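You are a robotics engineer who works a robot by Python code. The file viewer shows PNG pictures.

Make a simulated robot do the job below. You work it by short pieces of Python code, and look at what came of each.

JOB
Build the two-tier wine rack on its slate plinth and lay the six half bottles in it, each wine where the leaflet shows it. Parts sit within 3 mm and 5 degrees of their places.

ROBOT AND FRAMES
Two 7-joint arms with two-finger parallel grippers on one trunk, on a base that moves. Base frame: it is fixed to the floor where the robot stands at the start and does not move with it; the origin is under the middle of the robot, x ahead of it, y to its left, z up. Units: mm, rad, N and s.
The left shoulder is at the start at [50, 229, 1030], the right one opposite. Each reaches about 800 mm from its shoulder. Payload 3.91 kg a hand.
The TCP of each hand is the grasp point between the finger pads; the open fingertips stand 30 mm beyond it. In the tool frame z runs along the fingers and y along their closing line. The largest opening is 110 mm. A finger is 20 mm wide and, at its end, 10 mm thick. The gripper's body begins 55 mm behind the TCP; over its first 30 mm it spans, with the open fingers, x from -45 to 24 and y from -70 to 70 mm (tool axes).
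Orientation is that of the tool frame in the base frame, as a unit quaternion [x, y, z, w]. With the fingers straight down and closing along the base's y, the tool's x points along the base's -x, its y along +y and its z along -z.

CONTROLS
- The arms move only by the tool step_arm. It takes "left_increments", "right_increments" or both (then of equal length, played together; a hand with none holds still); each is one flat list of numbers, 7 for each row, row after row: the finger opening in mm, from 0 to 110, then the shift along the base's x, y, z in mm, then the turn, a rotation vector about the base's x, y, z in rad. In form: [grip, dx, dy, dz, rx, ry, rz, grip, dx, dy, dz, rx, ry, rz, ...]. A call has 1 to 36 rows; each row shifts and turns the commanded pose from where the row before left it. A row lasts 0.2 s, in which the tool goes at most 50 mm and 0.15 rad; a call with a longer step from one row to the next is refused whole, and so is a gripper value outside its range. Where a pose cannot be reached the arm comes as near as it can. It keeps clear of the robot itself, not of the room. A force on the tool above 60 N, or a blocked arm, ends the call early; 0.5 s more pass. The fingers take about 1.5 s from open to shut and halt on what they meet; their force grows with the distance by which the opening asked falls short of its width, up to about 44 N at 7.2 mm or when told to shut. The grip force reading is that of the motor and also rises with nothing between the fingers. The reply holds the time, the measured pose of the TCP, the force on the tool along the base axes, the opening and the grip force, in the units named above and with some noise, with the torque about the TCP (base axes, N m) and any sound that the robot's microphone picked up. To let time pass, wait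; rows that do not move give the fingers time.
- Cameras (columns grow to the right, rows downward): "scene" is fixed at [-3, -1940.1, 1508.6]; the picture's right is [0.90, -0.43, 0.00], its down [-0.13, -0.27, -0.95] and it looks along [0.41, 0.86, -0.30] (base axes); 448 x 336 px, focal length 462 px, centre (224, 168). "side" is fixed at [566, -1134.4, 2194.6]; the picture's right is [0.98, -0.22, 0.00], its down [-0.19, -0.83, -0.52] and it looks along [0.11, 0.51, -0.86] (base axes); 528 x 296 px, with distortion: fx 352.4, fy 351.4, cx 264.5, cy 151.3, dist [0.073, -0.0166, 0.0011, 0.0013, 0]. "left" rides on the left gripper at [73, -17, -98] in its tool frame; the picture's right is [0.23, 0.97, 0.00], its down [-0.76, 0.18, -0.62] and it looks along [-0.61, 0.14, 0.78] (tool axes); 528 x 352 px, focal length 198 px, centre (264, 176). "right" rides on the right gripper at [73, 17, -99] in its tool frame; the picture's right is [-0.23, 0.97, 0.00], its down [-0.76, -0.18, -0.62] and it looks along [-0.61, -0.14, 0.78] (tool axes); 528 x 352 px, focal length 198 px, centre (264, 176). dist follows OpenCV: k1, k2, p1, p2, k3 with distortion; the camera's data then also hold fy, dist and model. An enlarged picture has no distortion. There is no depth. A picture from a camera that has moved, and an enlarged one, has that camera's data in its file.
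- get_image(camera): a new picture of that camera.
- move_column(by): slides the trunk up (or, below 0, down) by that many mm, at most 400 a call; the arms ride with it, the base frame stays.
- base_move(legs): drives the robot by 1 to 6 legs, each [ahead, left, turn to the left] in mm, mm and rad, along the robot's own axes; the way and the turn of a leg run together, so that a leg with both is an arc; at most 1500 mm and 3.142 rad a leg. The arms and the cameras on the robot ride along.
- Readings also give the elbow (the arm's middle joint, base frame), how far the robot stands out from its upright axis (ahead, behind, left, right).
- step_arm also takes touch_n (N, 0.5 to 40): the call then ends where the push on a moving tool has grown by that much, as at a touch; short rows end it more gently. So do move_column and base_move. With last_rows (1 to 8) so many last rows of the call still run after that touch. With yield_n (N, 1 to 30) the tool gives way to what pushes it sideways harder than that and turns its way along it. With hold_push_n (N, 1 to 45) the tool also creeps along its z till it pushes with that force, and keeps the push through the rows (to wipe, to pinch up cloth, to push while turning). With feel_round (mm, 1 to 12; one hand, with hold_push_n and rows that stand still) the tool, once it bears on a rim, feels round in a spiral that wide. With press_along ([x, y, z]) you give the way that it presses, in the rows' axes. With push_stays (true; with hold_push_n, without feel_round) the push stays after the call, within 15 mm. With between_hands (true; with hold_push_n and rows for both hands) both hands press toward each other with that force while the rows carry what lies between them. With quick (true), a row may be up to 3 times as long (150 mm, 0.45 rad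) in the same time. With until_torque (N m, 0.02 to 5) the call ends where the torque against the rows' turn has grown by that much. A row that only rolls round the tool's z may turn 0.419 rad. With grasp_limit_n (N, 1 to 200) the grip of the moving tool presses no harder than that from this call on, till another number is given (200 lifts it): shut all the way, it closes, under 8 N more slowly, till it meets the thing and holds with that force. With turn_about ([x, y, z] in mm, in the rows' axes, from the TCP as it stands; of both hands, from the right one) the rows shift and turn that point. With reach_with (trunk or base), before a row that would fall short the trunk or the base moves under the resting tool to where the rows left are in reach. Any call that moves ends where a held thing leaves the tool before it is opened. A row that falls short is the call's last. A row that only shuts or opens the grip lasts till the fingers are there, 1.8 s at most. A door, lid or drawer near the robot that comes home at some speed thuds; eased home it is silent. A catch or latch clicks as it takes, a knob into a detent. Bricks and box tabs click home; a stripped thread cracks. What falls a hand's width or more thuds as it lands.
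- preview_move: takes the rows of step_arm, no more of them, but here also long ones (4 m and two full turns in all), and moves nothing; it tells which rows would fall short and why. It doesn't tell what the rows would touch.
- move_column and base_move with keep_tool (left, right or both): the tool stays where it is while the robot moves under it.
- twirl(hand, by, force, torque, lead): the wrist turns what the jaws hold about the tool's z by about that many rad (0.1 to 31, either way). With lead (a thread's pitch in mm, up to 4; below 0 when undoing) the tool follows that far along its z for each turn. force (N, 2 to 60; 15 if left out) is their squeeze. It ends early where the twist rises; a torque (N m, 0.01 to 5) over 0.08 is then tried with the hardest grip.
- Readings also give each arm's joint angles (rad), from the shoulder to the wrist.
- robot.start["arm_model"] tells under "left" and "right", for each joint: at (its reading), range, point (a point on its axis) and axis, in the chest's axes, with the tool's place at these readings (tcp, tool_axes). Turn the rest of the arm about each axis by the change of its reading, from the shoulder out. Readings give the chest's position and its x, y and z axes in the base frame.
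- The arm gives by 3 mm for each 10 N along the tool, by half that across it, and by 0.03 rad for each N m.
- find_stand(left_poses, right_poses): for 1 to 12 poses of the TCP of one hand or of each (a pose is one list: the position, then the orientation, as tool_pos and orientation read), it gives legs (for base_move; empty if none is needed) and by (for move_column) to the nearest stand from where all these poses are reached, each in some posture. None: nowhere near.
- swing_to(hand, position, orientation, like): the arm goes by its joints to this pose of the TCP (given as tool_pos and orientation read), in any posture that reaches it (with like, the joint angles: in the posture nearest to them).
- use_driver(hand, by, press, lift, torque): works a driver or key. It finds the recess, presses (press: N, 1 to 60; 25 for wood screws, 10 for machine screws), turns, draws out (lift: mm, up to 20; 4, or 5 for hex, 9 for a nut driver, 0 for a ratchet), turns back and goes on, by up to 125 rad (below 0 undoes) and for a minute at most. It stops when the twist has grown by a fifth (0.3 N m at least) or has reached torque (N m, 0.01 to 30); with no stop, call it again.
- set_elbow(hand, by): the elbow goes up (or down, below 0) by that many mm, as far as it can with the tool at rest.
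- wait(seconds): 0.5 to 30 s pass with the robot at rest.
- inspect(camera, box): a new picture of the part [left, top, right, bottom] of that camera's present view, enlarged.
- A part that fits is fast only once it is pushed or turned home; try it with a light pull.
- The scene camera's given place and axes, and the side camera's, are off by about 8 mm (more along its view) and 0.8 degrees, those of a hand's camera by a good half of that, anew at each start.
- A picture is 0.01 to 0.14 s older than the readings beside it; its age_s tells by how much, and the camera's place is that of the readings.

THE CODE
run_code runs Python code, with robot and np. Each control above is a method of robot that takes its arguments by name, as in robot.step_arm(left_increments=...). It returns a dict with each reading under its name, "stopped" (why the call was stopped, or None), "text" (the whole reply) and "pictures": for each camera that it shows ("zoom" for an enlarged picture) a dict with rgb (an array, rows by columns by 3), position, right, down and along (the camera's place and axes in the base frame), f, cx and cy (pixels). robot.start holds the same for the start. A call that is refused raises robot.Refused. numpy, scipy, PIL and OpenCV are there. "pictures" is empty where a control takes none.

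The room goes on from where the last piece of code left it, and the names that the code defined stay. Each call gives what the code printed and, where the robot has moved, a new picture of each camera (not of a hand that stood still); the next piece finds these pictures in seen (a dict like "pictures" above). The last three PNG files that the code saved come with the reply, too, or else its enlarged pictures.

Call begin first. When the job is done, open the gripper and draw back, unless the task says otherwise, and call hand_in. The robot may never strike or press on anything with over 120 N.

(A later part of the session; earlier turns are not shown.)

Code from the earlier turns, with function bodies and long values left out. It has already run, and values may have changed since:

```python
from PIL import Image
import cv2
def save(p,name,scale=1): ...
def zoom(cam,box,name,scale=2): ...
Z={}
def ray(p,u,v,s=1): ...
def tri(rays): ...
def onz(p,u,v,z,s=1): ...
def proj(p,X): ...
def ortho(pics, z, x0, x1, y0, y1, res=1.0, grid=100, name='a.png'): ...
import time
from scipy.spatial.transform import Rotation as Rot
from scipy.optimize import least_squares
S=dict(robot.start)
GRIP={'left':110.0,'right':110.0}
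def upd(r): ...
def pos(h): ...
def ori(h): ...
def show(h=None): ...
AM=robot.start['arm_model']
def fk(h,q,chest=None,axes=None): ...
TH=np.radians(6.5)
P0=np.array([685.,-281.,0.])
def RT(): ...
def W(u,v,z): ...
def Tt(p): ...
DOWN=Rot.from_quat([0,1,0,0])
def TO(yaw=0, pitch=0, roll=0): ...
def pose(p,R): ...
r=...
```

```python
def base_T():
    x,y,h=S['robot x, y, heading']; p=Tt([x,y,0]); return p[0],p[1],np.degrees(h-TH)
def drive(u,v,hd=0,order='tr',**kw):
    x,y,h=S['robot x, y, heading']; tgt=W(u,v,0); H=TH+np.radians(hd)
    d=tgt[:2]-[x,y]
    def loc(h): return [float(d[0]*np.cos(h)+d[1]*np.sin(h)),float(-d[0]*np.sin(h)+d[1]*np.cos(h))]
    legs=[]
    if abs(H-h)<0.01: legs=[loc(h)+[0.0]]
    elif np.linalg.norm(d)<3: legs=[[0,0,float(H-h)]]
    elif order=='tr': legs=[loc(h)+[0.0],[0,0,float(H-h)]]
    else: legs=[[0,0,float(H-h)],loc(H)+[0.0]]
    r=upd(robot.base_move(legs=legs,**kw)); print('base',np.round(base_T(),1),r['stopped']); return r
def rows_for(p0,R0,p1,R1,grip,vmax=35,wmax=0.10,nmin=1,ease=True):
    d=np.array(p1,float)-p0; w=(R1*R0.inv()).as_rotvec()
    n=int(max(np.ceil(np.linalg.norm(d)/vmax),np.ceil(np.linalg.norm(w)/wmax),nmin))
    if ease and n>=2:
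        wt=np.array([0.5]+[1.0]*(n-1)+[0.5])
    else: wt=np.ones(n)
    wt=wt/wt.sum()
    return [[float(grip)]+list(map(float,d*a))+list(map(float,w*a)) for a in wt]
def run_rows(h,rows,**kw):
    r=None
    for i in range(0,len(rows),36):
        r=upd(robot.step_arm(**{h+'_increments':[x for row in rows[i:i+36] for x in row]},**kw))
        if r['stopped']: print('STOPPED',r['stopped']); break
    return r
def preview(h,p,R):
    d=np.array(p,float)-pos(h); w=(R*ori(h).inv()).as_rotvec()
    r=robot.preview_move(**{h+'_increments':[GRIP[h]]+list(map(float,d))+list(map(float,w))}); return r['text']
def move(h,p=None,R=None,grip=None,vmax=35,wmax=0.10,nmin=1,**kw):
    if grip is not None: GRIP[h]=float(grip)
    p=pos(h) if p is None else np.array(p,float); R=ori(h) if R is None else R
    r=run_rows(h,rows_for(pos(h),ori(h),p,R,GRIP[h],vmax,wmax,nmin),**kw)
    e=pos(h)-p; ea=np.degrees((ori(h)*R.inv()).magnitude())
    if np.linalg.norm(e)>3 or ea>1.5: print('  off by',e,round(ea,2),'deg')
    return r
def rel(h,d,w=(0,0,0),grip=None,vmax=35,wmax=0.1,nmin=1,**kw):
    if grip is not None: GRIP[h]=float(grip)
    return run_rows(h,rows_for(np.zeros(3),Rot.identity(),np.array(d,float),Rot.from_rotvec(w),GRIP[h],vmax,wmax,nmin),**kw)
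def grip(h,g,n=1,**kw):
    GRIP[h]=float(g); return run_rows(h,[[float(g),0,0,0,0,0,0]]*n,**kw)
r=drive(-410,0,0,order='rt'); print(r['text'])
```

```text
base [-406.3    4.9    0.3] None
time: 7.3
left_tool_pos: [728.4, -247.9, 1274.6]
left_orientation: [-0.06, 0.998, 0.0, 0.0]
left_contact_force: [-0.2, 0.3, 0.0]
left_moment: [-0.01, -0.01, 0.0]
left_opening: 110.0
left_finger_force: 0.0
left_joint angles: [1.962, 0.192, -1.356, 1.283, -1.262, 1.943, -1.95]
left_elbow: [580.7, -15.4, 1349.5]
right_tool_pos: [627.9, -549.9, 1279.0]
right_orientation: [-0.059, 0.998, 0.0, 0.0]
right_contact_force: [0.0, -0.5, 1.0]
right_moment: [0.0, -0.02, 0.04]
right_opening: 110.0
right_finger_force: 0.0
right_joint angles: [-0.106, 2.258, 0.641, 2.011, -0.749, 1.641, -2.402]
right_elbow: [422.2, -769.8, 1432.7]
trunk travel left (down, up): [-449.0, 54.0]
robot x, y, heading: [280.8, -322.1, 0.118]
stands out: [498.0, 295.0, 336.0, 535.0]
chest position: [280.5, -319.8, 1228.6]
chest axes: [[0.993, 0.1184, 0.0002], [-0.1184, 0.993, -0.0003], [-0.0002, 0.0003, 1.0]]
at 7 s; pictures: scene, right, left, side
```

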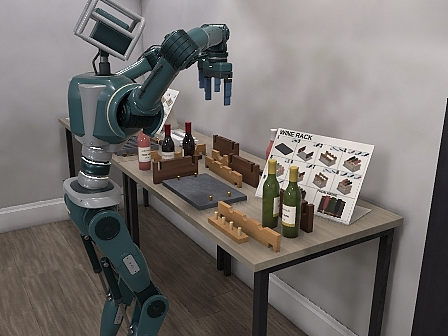

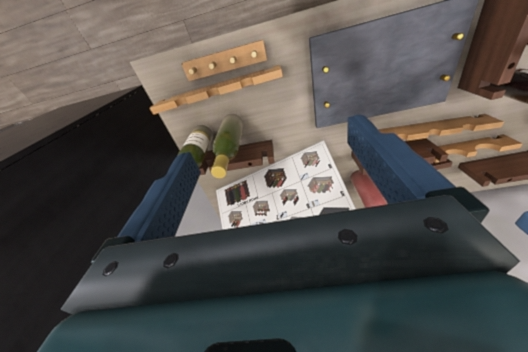

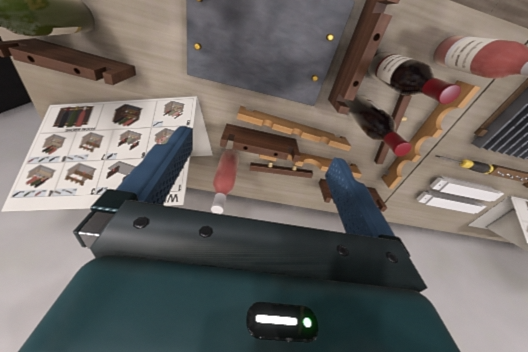

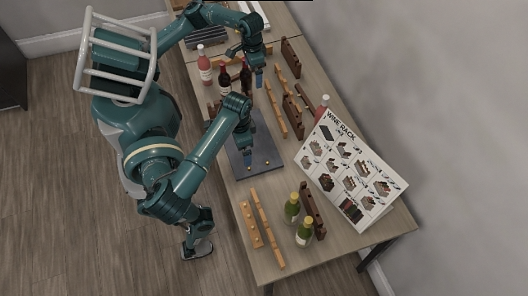

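```python
print(Tt(pos('left')),Tt(pos('right')))
print(preview('left',W(-10,0,1130),TO(0,0)))
move('left',W(-10,0,1130),TO(0,0)); show('left')
for i in range(3):
    r=robot.get_image(camera='left'); p=r['pictures']['left']; print(list(r.keys()),p['position'],p['right'].tolist(),p['along'].tolist())
r=robot.inspect(camera='left',box=[130,0,394,176]); p=r['pictures']['zoom']; print(p['position'],p['right'].tolist(),p['along'].tolist(),p['f'],p['cx'],p['cy']); save(p,'a.png',2)
```

```text
[  46.9   28.  1274.6] [ -87.2 -260.7 1279. ]
every row is in reach
left p [ 675.4 -281.1 1132.3] x [-0.994, -0.112, -0.0] z [-0.0, 0.004, -1.0] F [0.4, -0.5, -0.8] M [-0.03, 0.0, 0.01] open 110.0 gf 0.1 
   q [1.848, 0.257, -1.587, 1.716, -1.299, 1.588, -1.689] elb [588.0, 6.7, 1311.6]
t 9.0 base [281.0, -322.3, 0.118] chest [280.9, -320.2, 1228.1] out [441.0, 295.0, 338.0, 535.0] stopped None
['stopped', 'text', 'taken', 'pictures'] [ 606.1 -305.3 1229.3] [-0.3353, 0.9421, -0.0002] [0.5883, 0.2093, -0.7812]
['stopped', 'text', 'taken', 'pictures'] [ 606.1 -305.3 1229.3] [-0.3353, 0.9421, -0.0002] [0.5883, 0.2093, -0.7812]
['stopped', 'text', 'taken', 'pictures'] [ 606.1 -305.3 1229.3] [-0.3353, 0.9421, -0.0002] [0.5883, 0.2093, -0.7812]
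[ 606.1 -305.3 1229.3] [-0.3353, 0.9421, -0.0002] [0.5883, 0.2093, -0.7812] 396.0 268.0 352.0
at 9 s; pictures: scene, left, side, a.png
```

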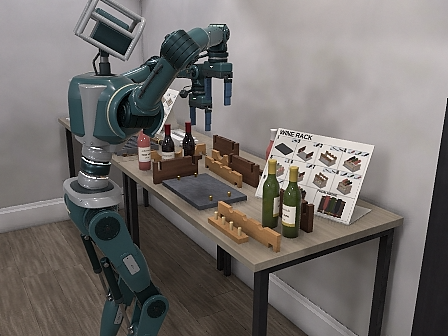

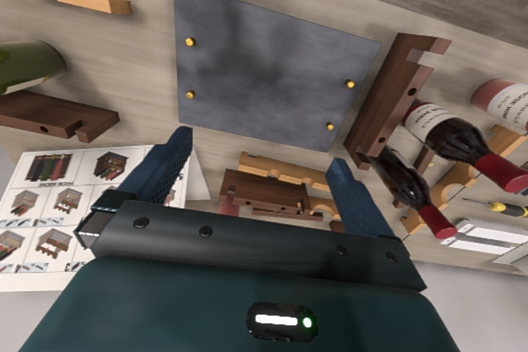

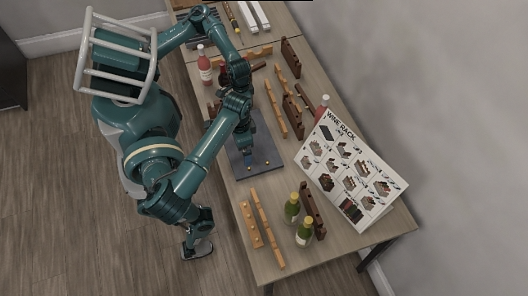

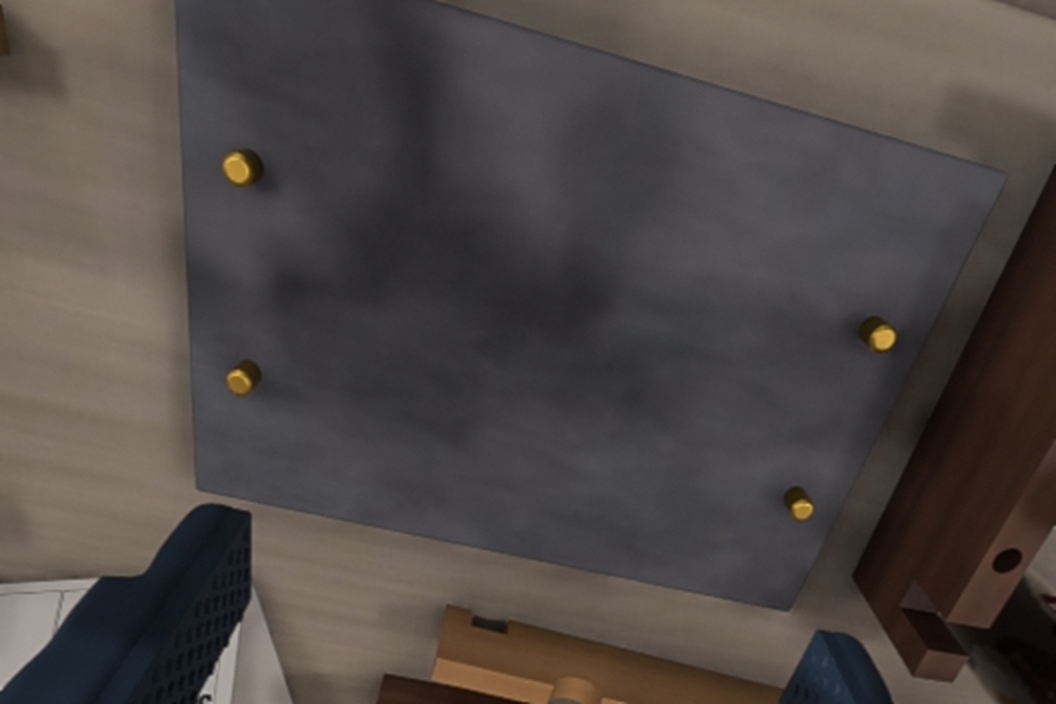

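```python
DELTA={'left':np.zeros(6),'right':np.zeros(6)}   # camera-frame correction: rotvec, translation
def corr(p,d):
    R=np.array([p['right'],p['down'],p['along']]).T
    U,_,Vt=np.linalg.svd(R); R=U@Vt
    R2=R@Rot.from_rotvec(d[:3]).as_matrix()
    q=dict(p); q['position']=np.array(p['position'])+R@d[3:]; q['right'],q['down'],q['along']=R2.T
    return q
def look(h,X,half=44):
    """zoomed picture around world point X; raw camera data"""
    p=robot.get_image(camera=h)['pictures'][h]
    pc=corr(p,DELTA[h]) if h in DELTA else p
    if (np.array(X)-pc['position'])@pc['along']<10: return None
    u,v=proj(pc,X)[0]; H,Wd=p['rgb'].shape[:2]
    if not(4<u<Wd-4 and 4<v<H-4): return None
    hw=half; hh=half*H/Wd
    u=np.clip(u,hw,Wd-hw); v=np.clip(v,hh,H-hh)
    z=robot.inspect(camera=h,box=[int(round(u-hw)),int(round(v-hh)),int(round(u+hw)),int(round(v+hh))])['pictures']['zoom']
    z=dict(z); z['hand']=h
    return z
def C(z): return corr(z,DELTA[z['hand']]) if z.get('hand') in DELTA else z
def find_pin(z,X,rad=70):
    im=z['rgb'].astype(float); u,v=proj(C(z),X)[0]
    yy,xx=np.mgrid[:im.shape[0],:im.shape[1]]
    sat=(im[...,0]-im[...,2])/(im[...,0]+im[...,2]+10)
    m=(sat>0.28)&((xx-u)**2+(yy-v)**2<rad**2)&(im[...,1]>0.62*im[...,0])
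    n,lab,st,cen=cv2.connectedComponentsWithStats(m.astype(np.uint8))
    if n<2: return None
    k=1+np.argmax(st[1:,4])
    if st[k,4]<150: return None
    pts=np.argwhere(lab==k)[:,::-1].astype(np.int32); hull=cv2.convexHull(pts)
    M=cv2.moments(hull); return np.array([M['m10']/M['m00']+.5,M['m01']/M['m00']+.5]),hull
PINS=[W(-42,-140,862),W(42,-140,862),W(42,140,862),W(-42,140,862)]
OBS=[]
def pin_obs(h):
    out=[]
    for i,X in enumerate(PINS):
        z=look(h,X)
        if z is None: continue
        f=find_pin(z,X,90)
        if f is None: continue
        OBS.append(dict(h=h,i=i,z=z,uv=f[0],hull=f[1],t=S['time'],base=tuple(S['robot x, y, heading']))); out.append(i)
    return out
def sheet(obs,name,sz=110,cols=10):
    tiles=[]
    for o in obs:
        im=o['z']['rgb'].copy().astype(np.uint8); cv2.polylines(im,[o['hull']],True,(0,255,0),1)
        im=cv2.copyMakeBorder(im,sz,sz,sz,sz,0); u,v=o['uv'].astype(int)+sz
        tiles.append(im[v-sz//2:v+sz//2,u-sz//2:u+sz//2])
    while len(tiles)%cols: tiles.append(tiles[0]*0)
    Image.fromarray(np.vstack([np.hstack(tiles[i:i+cols]) for i in range(0,len(tiles),cols)])).save(name)
print(pin_obs('left'))
for (u,v,z,yaw,pit) in [(-10,0,1010,0,0),(-20,0,1000,0,20),(0,10,1100,-45,10),(0,0,1110,45,10),(0,-30,1120,90,0),(0,0,1100,90,-15),(0,0,1100,135,0),(0,0,1100,180,0),(10,0,1010,180,0)]:
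    t=preview('left',W(u,v,z),TO(yaw,pit))
    if 'every row' not in t: print((u,v,z,yaw,pit),t); continue
    move('left',W(u,v,z),TO(yaw,pit)); upd(robot.wait(seconds=0.5)); print((u,v,z,yaw,pit),pin_obs('left'),S['left_joint angles'])
sheet(OBS,'a.png')
```

```text
[1, 2, 3]
  off by [-0.6 -1.8 -2.5] 0.26 deg
(-10, 0, 1010, 0, 0) [2, 3] [1.655, 0.241, -1.759, 1.758, -1.522, 1.391, -1.646]
(-20, 0, 1000, 0, 20) [2, 3] [1.71, 0.229, -1.862, 1.998, -1.902, 1.344, -1.306]
(0, 10, 1100, -45, 10) [0, 1, 2] [1.84, 0.361, -1.669, 1.871, -1.452, 1.367, -2.428]
(0, 0, 1110, 45, 10) [2, 3] [1.967, 0.166, -1.777, 1.723, -1.333, 1.501, -0.862]
(0, -30, 1120, 90, 0) [2, 3] [1.976, 0.134, -1.775, 1.606, -1.169, 1.419, -0.18]
(0, 0, 1100, 90, -15) [0, 1, 2, 3] [1.887, 0.393, -1.754, 1.813, -1.246, 1.197, -0.208]
(0, 0, 1100, 135, 0) [0, 2, 3] [2.023, 0.209, -1.885, 1.709, -1.154, 1.319, 0.583]
(0, 0, 1100, 180, 0) [0, 1, 2, 3] [2.089, 0.187, -1.965, 1.702, -1.075, 1.251, 1.323]
  off by [-3.2 -2.7 -0.6] 0.17 deg
(10, 0, 1010, 180, 0) [0, 1, 2, 3] [1.941, 0.119, -2.094, 1.677, -1.21, 1.091, 1.365]
at 32 s; pictures: scene, left, side, a.png
```

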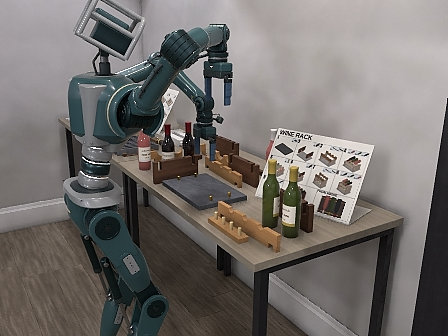

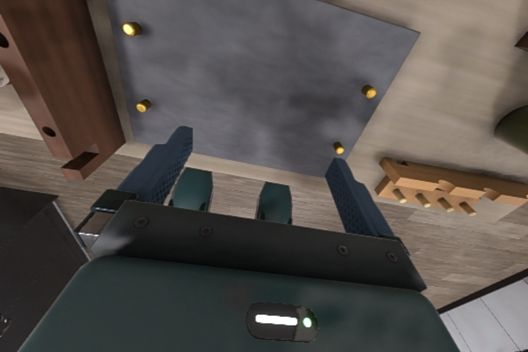

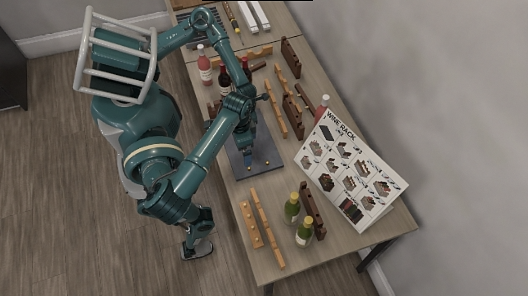

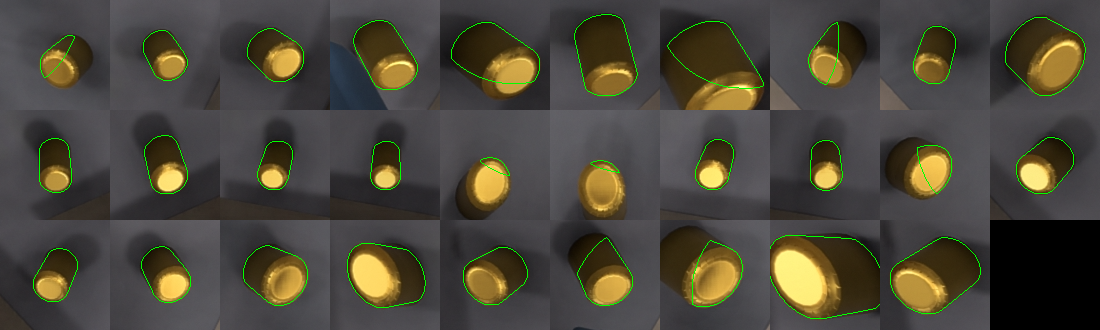

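```python
for o in OBS:
    f=find_pin(o['z'],PINS[o['i']],400); o['uv'],o['hull']=f
sheet(OBS,'a.png',sz=150,cols=8)
ang=np.linspace(0,2*np.pi,48,endpoint=False); CIR=np.stack([np.cos(ang),np.sin(ang),0*ang],1)
from scipy.spatial import ConvexHull
def pin_pts(c,r,hh,ch=1.5):
    return np.vstack([c+CIR*r+[0,0,-hh],c+CIR*r+[0,0,hh-ch],c+CIR*(r-ch)+[0,0,hh]])
DIRS=np.stack([np.cos(ang[::4]),np.sin(ang[::4])],1)
def fit_cal(obs,hands,x0=None):
    def unpack(x):
        return {h:np.r_[x[6*k:6*k+3]*1e-3,x[6*k+3:6*k+6]] for k,h in enumerate(hands)},x[6*len(hands):6*len(hands)+12].reshape(4,3),x[-2],x[-1]
    def res(x):
        D,P,r,hh=unpack(x); out=[]
        for o in obs:
            p=corr(o['z'],D[o['h']]); uv=proj(p,pin_pts(P[o['i']],r,hh))
            hull=o['hull'][:,0,:]+.5
            dist=(P[o['i']]-p['position'])@p['along']
            out.append(((uv@DIRS.T).max(0)-(hull@DIRS.T).max(0)-0.3)*dist/p['f']/np.sqrt(6))
        for h in hands: out.append(np.r_[D[h][:3]/0.01,D[h][3:]/5]*0.5)
        return np.concatenate(out)
    x0=np.r_[np.zeros(6*len(hands)),np.ravel(PINS),6,8]
    s=least_squares(res,x0,loss='soft_l1',f_scale=0.7)
    D,P,r,hh=unpack(s.x)
    e=s.fun[:12*len(obs)].reshape(-1,12)
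    cov=np.linalg.inv(s.jac.T@s.jac)*np.mean(np.sum(e**2,1))/2
    return D,P,r,hh,np.sqrt((e**2).sum(1)),np.sqrt(np.diag(cov))
D,P,r,hh,e,sd=fit_cal(OBS,['left'])
print(np.degrees(D['left'][:3]).round(2).tolist(),D['left'][3:]); print(P,Tt(P),r,hh); print(e); print(sd)
```

```text
[11.65, -2.34, -1.46] [13.4 15.  93.5]
[[ 677.2 -343.  1002.2]
 [ 725.3 -361.9  899.4]
 [ 689.3 -208.7  984.3]
 [ 657.1 -224.2  999. ]] [[ -14.8  -60.7 1002.2]
 [  30.9  -85.   899.4]
 [  12.5   71.4  984.3]
 [ -21.3   59.6  999. ]] 8.46907941077949 0.45973122017864837
[ 5.2 36.  39.3 21.8 20.5 24.3 21.1 11.6 10.  19.5 23.2 21.8 30.4 27.7 13.1 13.1 21.4 17.9 12.4 14.8  8.1 24.1  6.  15.9 18.5 21.1 17.2 41.6 40.1]
[203.7 403.4 563.2  45.7  71.9  75.2  40.7  73.5 157.1  82.6 127.1 323.7  52.6  90.6 204.6  43.2 101.9 208.4  17.8  56.1]
at 32 s; pictures: a.png
```

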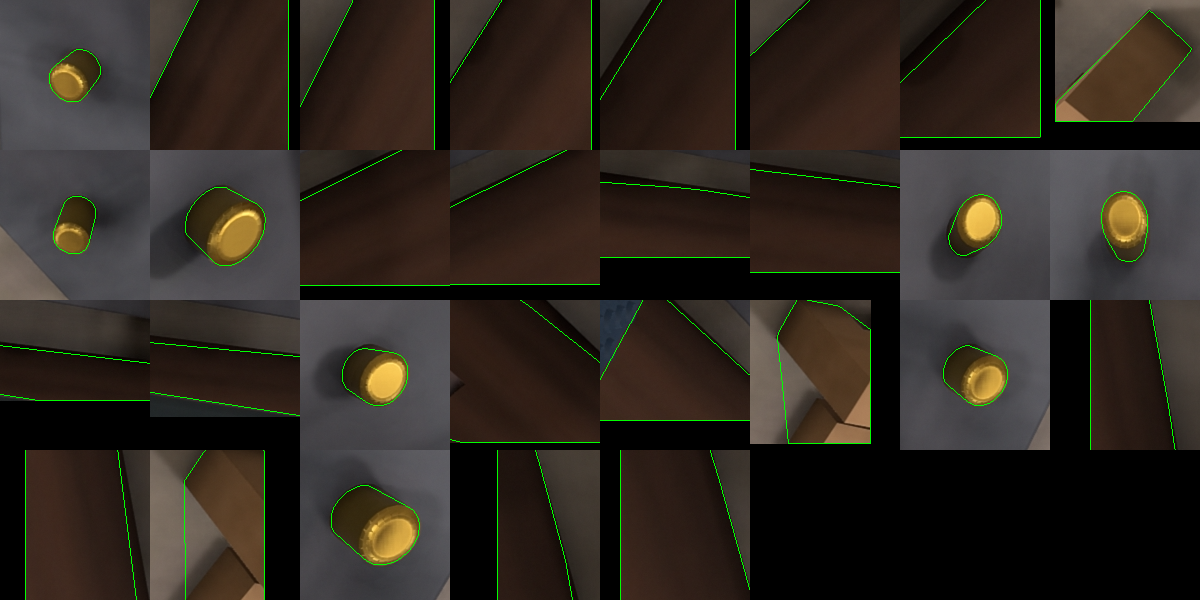

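```python
def find_pin(z,X,rad=200):
    im=z['rgb'].astype(float); u,v=proj(C(z),X)[0]; H,Wd=im.shape[:2]
    sat=(im[...,0]-im[...,2])/(im[...,0]+im[...,2]+10)
    m=(sat>0.26)&(im[...,1]>0.66*im[...,0])
    m=cv2.morphologyEx(m.astype(np.uint8),cv2.MORPH_OPEN,np.ones((3,3),np.uint8))
    n,lab,st,cen=cv2.connectedComponentsWithStats(m)
    best=None
    for k in range(1,n):
        x,y,w,h,a=st[k]
        if a<400 or a>16000 or x==0 or y==0 or x+w>=Wd or y+h>=H: continue
        if im[lab==k][:,0].max()<140: continue
        d=np.hypot(cen[k][0]-u,cen[k][1]-v)
        if d<rad and (best is None or d<best[0]): best=(d,k)
    if best is None: return None
    pts=np.argwhere(lab==best[1])[:,::-1].astype(np.int32); hull=cv2.convexHull(pts)
    M=cv2.moments(hull); return np.array([M['m10']/M['m00']+.5,M['m01']/M['m00']+.5]),hull
O2=[]
for o in OBS:
    f=find_pin(o['z'],PINS[o['i']])
    if f: o['uv'],o['hull']=f; O2.append(o)
OBS=O2
sheet(OBS,'a.png',sz=150,cols=8)
D,P,r,hh,e,sd=fit_cal(OBS,['left'])
print(np.degrees(D['left'][:3]).round(2).tolist(),D['left'][3:]); print(P,Tt(P),r,hh); print(e); print(sd)
```

```text
[-0.29, -0.26, 0.04] [ -0.5  -5.1 -11.5]
[[ 665.5 -411.5  851.3]
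 [ 748.9 -401.8  851.7]
 [ 717.5 -124.3  852.4]
 [ 634.2 -133.6  852.1]] [[ -34.2 -127.4  851.3]
 [  49.8 -127.2  851.7]
 [  50.   152.   852.4]
 [ -33.8  152.2  852.1]] 5.663697603139794 9.024976125312476
[0.5 0.3 0.5 0.5 0.7 0.4 0.4 0.3 0.4 0.5 1.2 1.2 1.1 1.1 0.7 0.7 0.6 0.8 0.4 0.8 0.6 1.  1.4 1.  0.9 1.1 1.3 1.1 0.5]
[2.4 3.5 3.1 1.2 1.1 1.1 0.5 0.8 1.8 0.6 0.8 1.9 0.7 0.9 1.4 0.6 0.9 1.5 0.1 0.4]
at 32 s; pictures: a.png
```

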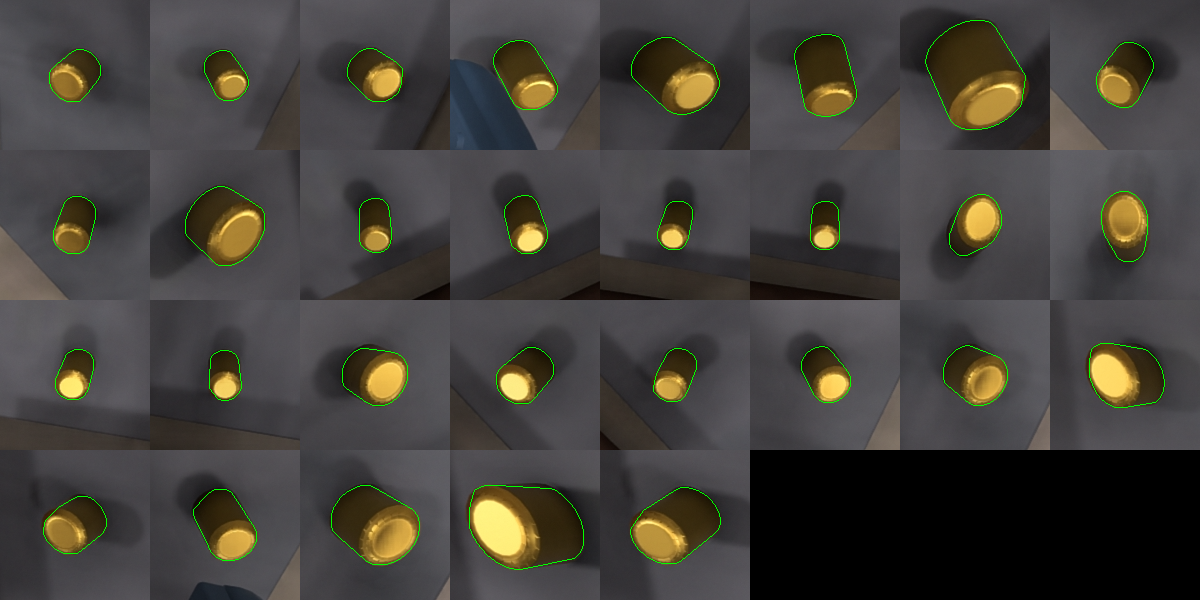

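```python
DELTA['left']=D['left']; PINS=list(P)
def visit(h,lst):
    for (u,v,z,yaw,pit) in lst:
        t=preview(h,W(u,v,z),TO(yaw,pit))
        if 'every row' not in t: print((u,v,z,yaw,pit),t); continue
        move(h,W(u,v,z),TO(yaw,pit)); upd(robot.wait(seconds=0.5)); print((u,v,z,yaw,pit),pin_obs(h),S[h+'_joint angles'],S[h+'_elbow'])
visit('left',[(-40,10,1050,180,-25),(0,10,1120,90,-30),(-60,10,1100,0,0),(-90,10,1050,0,35)])
move('left',W(-90,10,1200),TO(0,10)); move('left',W(-90,260,1280),TO(0,0))
move('right',W(-60,-60,1280),TO(0,0))
visit('right',[(-20,10,1130,0,0),(0,10,1020,0,0),(-90,10,1050,0,35),(0,0,1110,-45,10),(0,30,1120,-90,0),(0,10,1120,-90,-25),(0,10,1100,-135,0),(0,10,1100,-180,0),(10,10,1020,-180,0),(-40,10,1050,-180,-25)])
D,P,r,hh,e,sd=fit_cal(OBS,['left','right'])
for h in D: print(h,np.degrees(D[h][:3]).round(2).tolist(),D[h][3:])
print(P,Tt(P),r,hh); print(e); print(sd)
sheet(OBS[29:],'a.png',sz=130,cols=10)
```

```text
off by [2.5 2.7 0. ] 0.24 deg
(-40, 10, 1050, 180, -25) [1, 2, 3] [2.264, 0.058, -2.161, 2.143, -1.662, 0.956, 2.032] [543.8, -58.1, 1419.5]
(0, 10, 1120, 90, -30) [0, 1] [1.995, 0.546, -1.883, 1.908, -1.049, 0.888, -0.393] [535.2, 86.2, 1336.2]
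(-60, 10, 1100, 0, 0) [0, 1, 2, 3] [1.983, 0.286, -1.778, 1.944, -1.229, 1.349, -1.566] [574.0, 14.0, 1346.5]
(-90, 10, 1050, 0, 35) [1, 2, 3] [2.105, 0.026, -1.976, 2.325, -1.913, 1.33, -0.791] [573.8, -65.2, 1380.3]
  off by [  1.5 -33.9   2.9] 0.25 deg
(-20, 10, 1130, 0, 0) right hand would fall short: row 1 (row 1: joint 2 at its end (1 is at the shoulder); short by 187.0 mm and 0.0 rad; another posture of the arm reaches the last pose; with reach_with the robot looks for a place from which the rows are in reach)
(0, 10, 1020, 0, 0) right hand would fall short: row 1 (row 1: joint 2 at its end (1 is at the shoulder); short by 278.0 mm and 0.017 rad; another posture of the arm reaches the last pose; with reach_with the robot looks for a place from which the rows are in reach)
(-90, 10, 1050, 0, 35) right hand would fall short: row 1 (row 1: joint 2 at its end (1 is at the shoulder); short by 225.0 mm and 0.524 rad; another posture of the arm reaches the last pose; with reach_with the robot looks for a place from which the rows are in reach)
(0, 0, 1110, -45, 10) right hand would fall short: row 1 (row 1: joint 2 at its end (1 is at the shoulder); short by 201.0 mm and 0.768 rad; another posture of the arm reaches the last pose; with reach_with the robot looks for a place from which the rows are in reach)
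(0, 30, 1120, -90, 0) right hand would fall short: row 1 (row 1: joint 2 at its end (1 is at the shoulder); short by 209.0 mm and 1.518 rad; another posture of the arm reaches the last pose; with reach_with the robot looks for a place from which the rows are in reach)
(0, 10, 1120, -90, -25) right hand would fall short: row 1 (row 1: joint 2 at its end (1 is at the shoulder); short by 186.0 mm and 1.466 rad; another posture of the arm reaches the last pose; with reach_with the robot looks for a place from which the rows are in reach)
(0, 10, 1100, -135, 0) right hand would fall short: row 1 (row 1: joint 2 at its end (1 is at the shoulder); short by 211.0 mm and 2.234 rad; another posture of the arm reaches the last pose; with reach_with the robot looks for a place from which the rows are in reach)
(0, 10, 1100, -180, 0) right hand would fall short: row 1 (row 1: joint 2 at its end (1 is at the shoulder); short by 213.0 mm and 3.019 rad; another posture of the arm reaches the last pose; with reach_with the robot looks for a place from which the rows are in reach)
(10, 10, 1020, -180, 0) right hand would fall short: row 1 (row 1: joint 2 at its end (1 is at the shoulder); short by 279.0 mm and 2.985 rad; another posture of the arm reaches the last pose; with reach_with the robot looks for a place from which the rows are in reach)
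(-40, 10, 1050, -180, -25) right hand would fall short: row 1 (row 1: joint 1, 2 at its end (1 is at the shoulder); short by 109.0 mm and 1.344 rad; another posture of the arm reaches the last pose; with reach_with the robot looks for a place from which the rows are in reach)
left [-0.16, -0.37, 0.08] [ 0.2 -4.9 -9.7]
right [-0.0, -0.0, 0.0] [-0. -0. -0.]
[[ 665.4 -410.9  851.8]
 [ 748.2 -401.5  852. ]
 [ 717.6 -125.5  852.9]
 [ 634.8 -134.8  852.9]] [[ -34.2 -126.8  851.8]
 [  49.2 -126.9  852. ]
 [  50.   150.8  852.9]
 [ -33.3  151.   852.9]] 5.626398338715905 8.912808440987988
[0.7 0.3 0.3 0.6 0.6 0.6 0.6 0.4 0.3 0.2 1.4 1.4 1.  0.9 0.8 0.7 0.7 0.8 0.4 0.8 0.6 1.1 1.5 1.2 1.  1.  1.3 1.2 0.6 0.8 0.3 0.4 0.7 0.5 0.7 3.3 0.4 0.2 0.7
 0.7 0.7]
[ 2.2  2.9  2.4  1.2  0.8  0.9 13.4 13.4 13.4  6.7  6.7  6.7  0.4  0.6  1.2  0.4  0.5  1.   0.5  0.7  0.9  0.4  0.7  0.9  0.1  0.4]
at 51 s; pictures: scene, right, left, side, a.png
```

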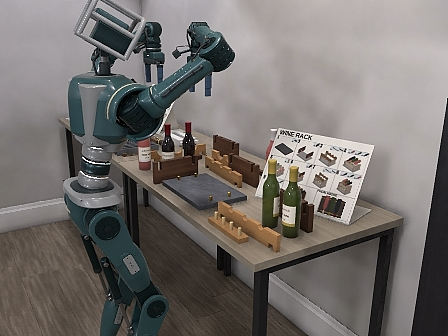

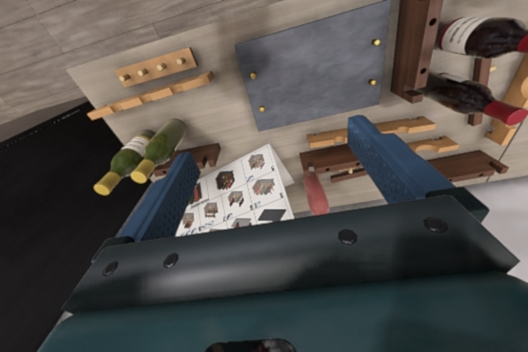

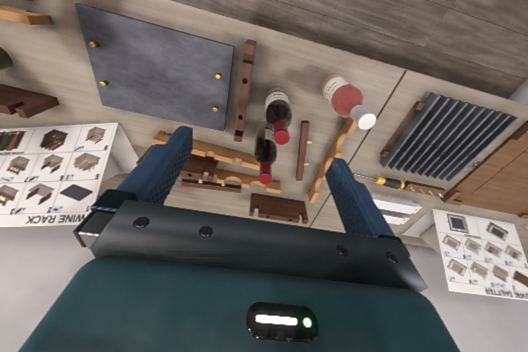

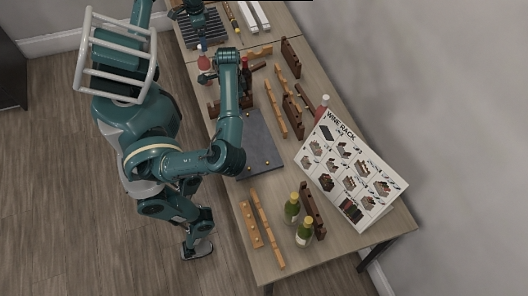

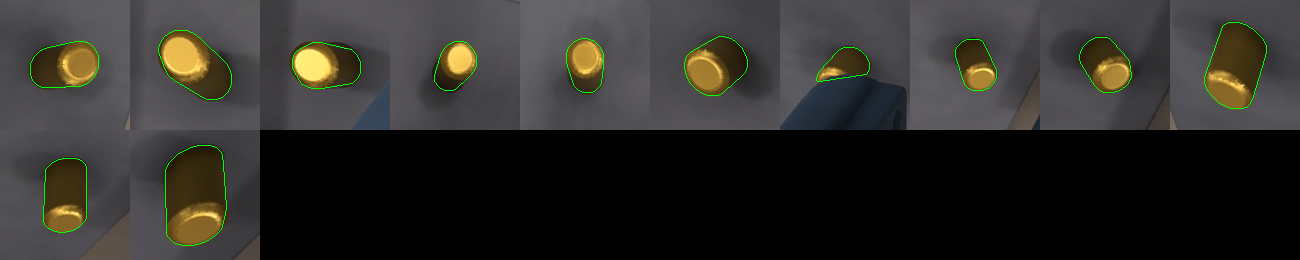

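```python
OBS.pop(35)
show()
ql=np.array([1.98,0.29,-1.78,1.94,-1.23,1.35,-1.57])
for sg in [[1,1,1,1,1,1,1],[1,1,-1,1,-1,1,-1],[1,1,-1,1,-1,1,1]]:
    p,R,pts=fk('right',ql*sg); print(sg,Tt(p),R.round(2).tolist(),Tt(pts[3]))
p,R,pts=fk('left',ql); print(Tt(p),R.round(2).tolist(),Tt(pts[3]))
```

```text
left p [ 568.4  -33.1 1282.4] x [-0.993, -0.118, 0.0] z [0.0, -0.002, -1.0] F [-0.2, -0.3, 0.2] M [-0.03, -0.02, -0.03] open 110.0 gf 0.2 
   q [2.292, 1.04, -1.555, 2.002, -0.935, 1.967, -2.044] elb [400.7, 186.8, 1342.9]
right p [ 633.7 -381.3 1282.9] x [-0.994, -0.11, -0.002] z [0.002, 0.002, -1.0] F [0.0, 0.4, 0.8] M [0.0, 0.02, -0.01] open 110.0 gf 0.1 
   q [-0.815, 2.56, 1.497, 1.845, -0.869, 1.723, -1.838] elb [572.7, -673.3, 1415.9]
t 51.2 base [280.9, -322.3, 0.118] chest [280.9, -320.1, 1229.5] out [387.0, 295.0, 548.0, 441.0] stopped None
[1, 1, 1, 1, 1, 1, 1] [ -58.     5.9 1099.1] [[-0.99, -0.12, -0.0], [-0.12, 0.99, 0.01], [-0.0, 0.01, -1.0]] [ -75.  -290.3 1346.1]
[1, 1, -1, 1, -1, 1, -1] [-202.1 -531.7 1035.5] [[-0.92, 0.4, 0.03], [0.4, 0.89, 0.22], [0.06, 0.21, -0.98]] [ -85.1 -327.8 1341.6]
[1, 1, -1, 1, -1, 1, 1] [-202.1 -531.6 1035.5] [[0.92, -0.4, 0.03], [-0.4, -0.89, 0.22], [-0.06, -0.21, -0.98]] [ -85.1 -327.8 1341.6]
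[ -58.    11.5 1099.1] [[-0.99, -0.12, 0.0], [-0.12, 0.99, -0.01], [-0.0, -0.01, -1.0]] [ -78.1  307.6 1346.1]
at 51 s; pictures: none, as the robot has not moved
```

```python
def ik(h,p,R,q0,chest=None,axes=None,w=2.0):
    lo,hi=np.array(AM[h]['range']).T; q0=np.clip(q0,lo+.03,hi-.03)
    def f(q):
        a,B,_=fk(h,q,chest,axes)
        return np.r_[a-p,300*(Rot.from_matrix(B)*R.inv()).as_rotvec(),w*(q-q0)]
    s=least_squares(f,q0,bounds=(lo+.02,hi-.02))
    return s.x,np.linalg.norm(s.fun[:6])
p=W(-80,-260,1290); q,e=ik('right',p,TO(0),np.array(S['left_joint angles'])); print(q.round(2).tolist(),e)
q0=np.array(S['right_joint angles'])
for a in np.linspace(0,1,7):
    t,R,pts=fk('right',q0+(q-q0)*a); print(Tt(t),Tt(pts[3]),Tt(pts[5]))
try:
    r=upd(robot.swing_to(hand='right',position=list(p),orientation=list(TO(0).as_quat()),like=list(q))); show('right')
except robot.Refused as ex: print(ex)
```

```text
[2.36, 1.06, -1.63, 1.96, -0.94, 1.99, -2.12] 0.006789055528154113
[ -63.   -94.2 1282.8] [-156.4 -374.5 1413.6] [ -63.4  -94.7 1472.8]
[ -57.7 -242.  1333.4] [-280.3 -439.3 1438.5] [ -86.2 -224.8 1520.5]
[ -99.5 -357.3 1336.5] [-372.7 -491.4 1383. ] [-138.  -365.3 1522.4]
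[-117.4 -396.6 1292.7] [-389.3 -523.5 1295.4] [-156.1 -450.5 1470.7]
[ -97.4 -362.8 1261.1] [-335.2 -531.7 1241.8] [-118.1 -445.1 1431.1]
[ -78.4 -299.4 1265.6] [-261.9 -516.5 1262.8] [ -77.6 -363.4 1444.5]
[ -80. -260. 1290.] [-233.5 -482.2 1347.9] [ -80. -260. 1480.]
right p [ 634.9 -549.4 1289.4] x [-0.994, -0.11, -0.0] z [-0.0, 0.002, -1.0] F [-0.2, -0.4, 0.4] M [0.04, 0.0, 0.0] open 110.0 gf 0.0 
   q [2.347, 1.063, -1.614, 1.955, -0.946, 1.991, -2.114] elb [507.2, -788.0, 1345.6]
t 57.5 base [281.0, -322.3, 0.118] chest [280.9, -321.1, 1229.2] out [371.0, 295.0, 548.0, 553.0] stopped None
at 58 s; pictures: scene, right, side
```

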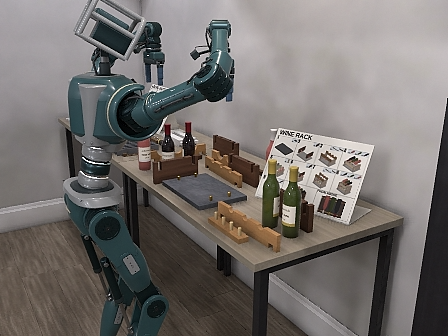

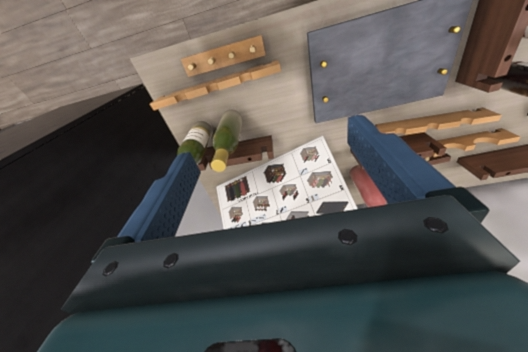

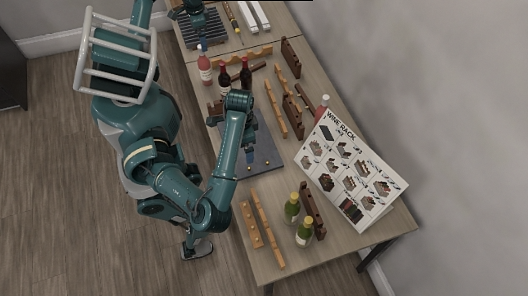

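```python
visit('right',[(-20,10,1130,0,0),(0,10,1020,0,0),(-90,10,1050,0,35),(0,0,1110,45,10),(0,0,1110,-45,10),(0,30,1120,-90,0),(0,10,1120,-90,-25),(0,10,1100,-135,0),(0,10,1100,-180,0),(10,10,1020,-180,0),(-40,10,1050,-180,-25)])
D,P,r,hh,e,sd=fit_cal(OBS,['left','right'])
for h in D: print(h,np.degrees(D[h][:3]).round(2).tolist(),D[h][3:])
print(P,Tt(P),r,hh); print(e); print(sd)
sheet(OBS[40:],'a.png',sz=130,cols=10)
```

```text
off by [1.1 1.4 2.7] 0.46 deg
(-20, 10, 1130, 0, 0) [0, 1, 2, 3] [2.014, 0.262, -1.765, 1.763, -1.161, 1.428, -1.714] [640.1, -570.8, 1355.9]
(0, 10, 1020, 0, 0) [0, 1, 2, 3] [1.826, 0.222, -1.922, 1.737, -1.361, 1.25, -1.696] [662.1, -556.5, 1301.8]
(-90, 10, 1050, 0, 35) [0, 1, 2] [2.093, 0.014, -1.972, 2.321, -1.923, 1.347, -0.766] [625.8, -495.4, 1375.2]
(0, 0, 1110, 45, 10) [1, 2, 3] [2.037, 0.361, -1.854, 1.885, -1.293, 1.215, -2.471] [633.4, -600.7, 1357.0]
(0, 0, 1110, -45, 10) [0, 1] [2.199, 0.138, -2.033, 1.763, -1.131, 1.264, -0.949] [616.7, -537.0, 1404.8]
(0, 30, 1120, -90, 0) [0, 1] [2.229, 0.101, -2.073, 1.651, -0.892, 1.182, -0.319] [609.1, -526.8, 1413.0]
(0, 10, 1120, -90, -25) [0, 1, 2, 3] [2.131, 0.452, -2.021, 1.881, -0.949, 0.86, -0.412] [616.8, -630.0, 1376.8]
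(0, 10, 1100, -135, 0) [0, 1, 3] [2.321, 0.063, -2.239, 1.721, -0.787, 1.028, 0.38] [591.5, -516.6, 1431.8]
(0, 10, 1100, -180, 0) [0, 1, 2, 3] [2.382, 0.016, -2.318, 1.717, -0.667, 0.97, 1.077] [579.2, -506.0, 1448.5]
(10, 10, 1020, -180, 0) [0, 1, 2, 3] [2.155, 0.014, -2.318, 1.695, -0.915, 0.899, 1.215] [621.0, -497.6, 1392.4]
(-40, 10, 1050, -180, -25) [0, 1, 2] [2.459, -0.112, -2.297, 2.126, -1.503, 0.693, 2.033] [555.7, -469.9, 1458.1]
left [0.02, -0.34, -0.13] [ 0.6 -3.5 -9.5]
right [0.3, -0.49, 0.12] [ 0.3 -0.3  7.5]
[[ 665.6 -411.   853.1]
 [ 748.1 -401.2  853.3]
 [ 716.7 -125.8  853.4]
 [ 634.1 -135.4  853.7]] [[ -33.9 -127.   853.1]
 [  49.1 -126.6  853.3]
 [  49.   150.6  853.4]
 [ -34.1  150.4  853.7]] 5.600242556176276 8.923202554722723
[1.  0.4 0.4 0.4 0.3 0.6 0.7 0.5 0.5 0.5 1.  1.1 1.2 1.  0.7 0.5 0.8 0.8 0.6 1.2 1.  1.6 2.2 1.8 1.3 1.2 1.2 0.9 0.6 0.9 0.3 0.5 1.1 0.7 0.3 0.3 0.3 0.6 0.8
 0.6 0.6 0.8 0.7 0.8 0.9 0.8 0.8 0.7 0.6 0.8 0.8 0.9 0.9 0.8 1.1 1.1 0.7 0.9 0.8 0.8 0.9 1.1 1.1 1.1 1.6 0.3 0.7 0.4 0.5 0.6 0.7 0.7 0.7 4.2 1.2 0.4]
[2.1 3.  2.  1.2 0.8 0.7 2.2 3.1 2.  1.3 0.8 0.7 0.3 0.5 0.7 0.3 0.4 0.7 0.3 0.5 0.7 0.3 0.5 0.7 0.1 0.3]
at 87 s; pictures: scene, right, side, a.png
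```

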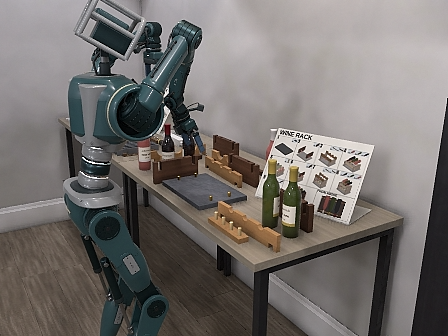

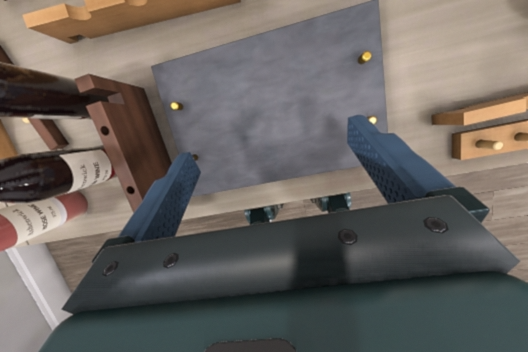

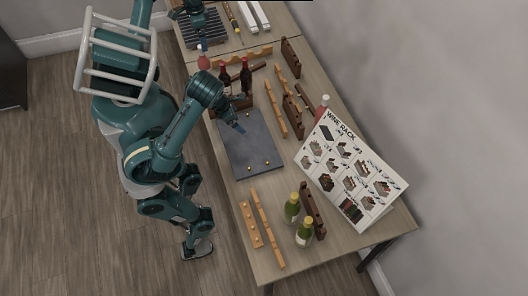

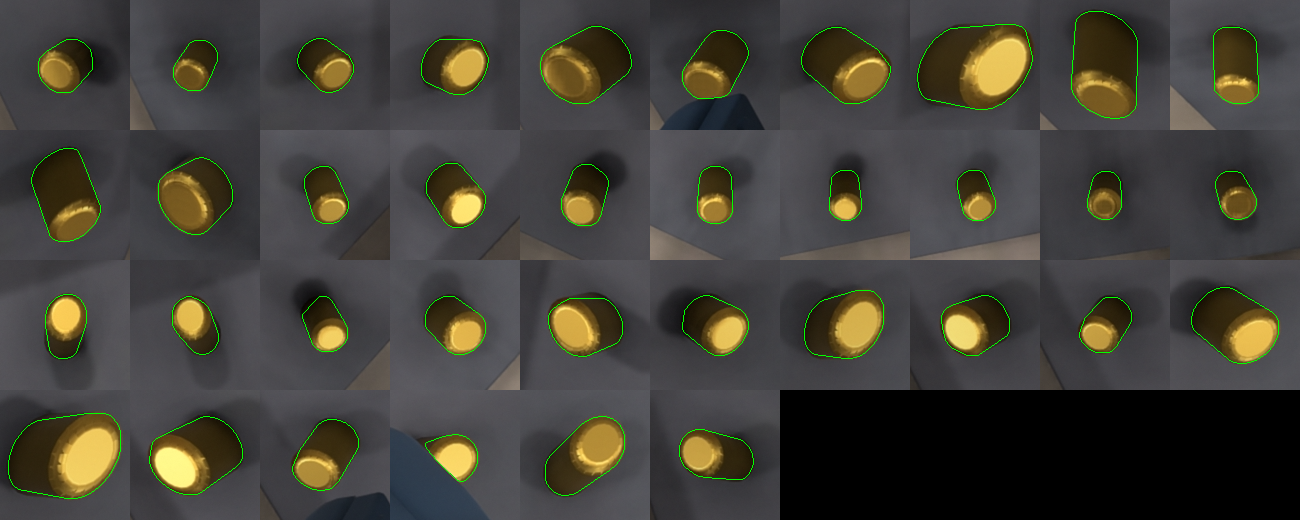

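```python
OBS.pop(73)
def fit_cal2(obs,hands,fs=True):
    ts=sorted(set((o['t'],o['h']) for o in obs)); n0=7*len(hands)+14
    def unpack(x):
        return {h:np.r_[x[7*k:7*k+3]*1e-3,x[7*k+3:7*k+6]] for k,h in enumerate(hands)},{h:x[7*k+6]*1e-3 for k,h in enumerate(hands)},x[n0-14:n0-2].reshape(4,3),x[n0-2],x[n0-1],x[n0:].reshape(-1,6)
    def res(x):
        D,F,P,r,hh,V=unpack(x); out=[]
        for o in obs:
            v=V[ts.index((o['t'],o['h']))]
            p=corr(o['z'],D[o['h']]+np.r_[v[:3]*1e-3,v[3:]]); p['f']=p['f']*(1+F[o['h']]); uv=proj(p,pin_pts(P[o['i']],r,hh))
            hull=o['hull'][:,0,:]+.5
            out.append(((uv@DIRS.T).max(0)-(hull@DIRS.T).max(0)-0.3)/1.5/np.sqrt(3))
        for h in hands: out.append(np.r_[D[h][:3]/0.008,D[h][3:]/[4,4,8],F[h]/(0.01 if fs else 1e-5)])
        out.append((V/[1.5,1.5,1.5,.6,.6,.6]).ravel())
        return np.concatenate(out)
    x0=np.r_[np.zeros(7*len(hands)),np.ravel(PINS),5.6,9,np.zeros(6*len(ts))]
    s=least_squares(res,x0,loss='soft_l1',f_scale=2.0,max_nfev=15)
    return unpack(s.x),s
for fs in [True,False]:
    (D,F,P,r,hh,V),s=fit_cal2(OBS,['left','right'],fs)
    for h in D: print(h,np.degrees(D[h][:3]).round(2).tolist(),D[h][3:],round(F[h],4))
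    print(Tt(P).round(2).tolist(),r,hh,V.std(0),s.cost)
```

```text
left [-0.07, -0.3, -0.13] [  0.4  -3.9 -11.3] 0.0006
right [0.15, -0.24, 0.17] [-1.3 -0.8  6. ] -0.0009
[[-34.06, -127.64, 852.35], [49.65, -127.48, 852.32], [49.33, 151.66, 852.36], [-34.45, 151.44, 852.54]] 5.671397442533147 8.97387535825843 [0.6 0.7 0.4 0.3 0.3 0.4] 44.42710992495134
left [-0.07, -0.3, -0.13] [  0.4  -3.9 -11.2] 0.0
right [0.15, -0.25, 0.17] [-1.3 -0.9  5.7] -0.0
[[-34.05, -127.64, 852.34], [49.66, -127.47, 852.33], [49.32, 151.64, 852.37], [-34.45, 151.42, 852.56]] 5.671492663575953 8.97263715594576 [0.6 0.7 0.4 0.3 0.3 0.4] 44.51108260523771
at 87 s; pictures: none, as the robot has not moved
```

```python
DELTA.update(D); PINS=list(P)
P0=np.r_[P.mean(0)[:2],0]; dv=(P[2]+P[3]-P[0]-P[1]); TH=np.arctan2(-dv[0],dv[1]); print(P0,np.degrees(TH),Tt(P))
def mosaic(h,k=4,rows=None):
    p=robot.get_image(camera=h)['pictures'][h]; H,Wd=p['rgb'].shape[:2]
    if k==4: tw,th=132,88; nr=3
    if k==6: tw,th=88,59; nr=4
    if k==2: tw,th=264,176; nr=2
    big=np.zeros((nr*th*k,Wd*k,3),np.uint8); f=p['f']*k; cx=p['cx']*k; cy=p['cy']*k
    for i in range(nr):
        for j in range(k):
            z=robot.inspect(camera=h,box=[j*tw,i*th,(j+1)*tw,(i+1)*th])['pictures']['zoom']
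            s=z['f']/f
            M=np.array([[s,0,z['cx']+s*(j*tw*k+.5-cx)-.5],[0,s,z['cy']+s*(i*th*k+.5-cy)-.5]])
            big[i*th*k:(i+1)*th*k,j*tw*k:(j+1)*tw*k]=cv2.warpAffine(z['rgb'].astype(np.uint8),M,(tw*k,th*k),flags=cv2.INTER_LINEAR|cv2.WARP_INVERSE_MAP,borderMode=cv2.BORDER_REPLICATE)
    q=dict(p); q.update(rgb=big,f=f,cx=cx,cy=cy,hand=h,tool=(pos(h),ori(h)))
    return C(q)
def plane(p,O,ex,ey,xr,yr,res=0.5,grid=20,lab=None,gain=1.0):
    """image of the plane O+a*ex+b*ey (table frame); a from xr[0] (left) to xr[1] (right); b from yr[0] (top) to yr[1] (bottom)"""
    nx=int(abs(xr[1]-xr[0])/res); ny=int(abs(yr[1]-yr[0])/res)
    a=xr[0]+(np.arange(nx)+.5)*res*np.sign(xr[1]-xr[0]); b=yr[0]+(np.arange(ny)+.5)*res*np.sign(yr[1]-yr[0])
    A,B=np.meshgrid(a,b); Q=np.array(O,float)+A.reshape(-1,1)*np.array(ex,float)+B.reshape(-1,1)*np.array(ey,float)
    Pw=P0+RT().apply(Q)
    uv=proj(p,Pw); uv[(Pw-p['position'])@p['along']<1]=-100
    uv=uv.reshape(ny,nx,2).astype(np.float32)-.5
    out=cv2.remap(np.ascontiguousarray(p['rgb']).astype(np.uint8),uv[...,0],uv[...,1],cv2.INTER_CUBIC)
    if gain!=1: out=(255*(out/255.)**(1/gain)).astype(np.uint8)
    if grid:
        o2=out.copy(); lab=lab or grid*(1 if grid/res>=45 else (2 if grid/res>=22 else 5))
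        for x in np.arange(np.ceil(min(xr)/grid)*grid,max(xr),grid):
            c=int(abs(x-xr[0])/res); cv2.line(o2,(c,0),(c,ny),(0,255,255),1)
            if x%lab==0: 
                for im in (out,o2): cv2.putText(im,str(int(x)),(c+2,12),0,0.42,(255,255,0),1)
        for y in np.arange(np.ceil(min(yr)/grid)*grid,max(yr),grid):
            c=int(abs(y-yr[0])/res); cv2.line(o2,(0,c),(nx,c),(0,255,255),1)
            if y%lab==0: 
                for im in (out,o2): cv2.putText(im,str(int(y)),(2,c-2),0,0.42,(255,255,0),1)
        out=cv2.addWeighted(out,0.78,o2,0.22,0)
    return out
def top(p,z,ur,vr,res=0.5,grid=20,**k): return plane(p,[0,0,z],[0,1,0],[1,0,0],(max(vr),min(vr)),(max(ur),min(ur)),res,grid,**k)
def out(im,name='a.png'): Image.fromarray(im).save(name)
V={}
move('right',W(-40,0,1140),TO(-180,0)); move('right',W(-30,-60,1170),TO(-90,0)); move('right',W(-20,-250,1170),TO(0,0)); move('right',W(80,-380,1170),TO(0,-8)); upd(robot.wait(seconds=0.5))
t=time.time(); V['r1']=mosaic('right'); print(time.time()-t)
move('left',W(80,260,1170),TO(0,-8)); upd(robot.wait(seconds=0.5)); V['l1']=mosaic('left')
out(top(V['r1'],923,(-160,400),(-620,-100),0.6),'a.png'); out(top(V['l1'],923,(-160,420),(-100,560),0.6),'b.png'); show()
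```

```text
[ 691.2 -268.2    0. ] 6.575298079963815 [[ -41.9 -139.6  852.3]
 [  41.9 -139.5  852.3]
 [  41.9  139.6  852.4]
 [ -41.9  139.5  852.6]]
4.427222967147827
left p [ 740.4   -1.1 1169.3] x [-0.983, -0.119, 0.138] z [-0.137, -0.016, -0.99] F [0.4, 0.0, 0.3] M [0.01, -0.03, -0.04] open 110.0 gf 0.0 
   q [1.925, 0.761, -1.712, 1.422, -1.246, 1.82, -2.464] elb [499.6, 139.1, 1312.0]
right p [ 813.6 -636.7 1171.9] x [-0.985, -0.113, 0.134] z [-0.133, -0.016, -0.991] F [0.0, -0.5, -0.5] M [0.05, 0.02, -0.01] open 110.0 gf 0.1 
   q [1.963, 0.935, -1.768, 1.316, -1.326, 1.874, -2.751] elb [570.4, -757.8, 1305.7]
t 100.4 base [281.0, -322.3, 0.118] chest [281.4, -320.2, 1230.0] out [573.0, 295.0, 494.0, 530.0] stopped None
at 100 s; pictures: scene, right, left, side, a.png, b.png
```

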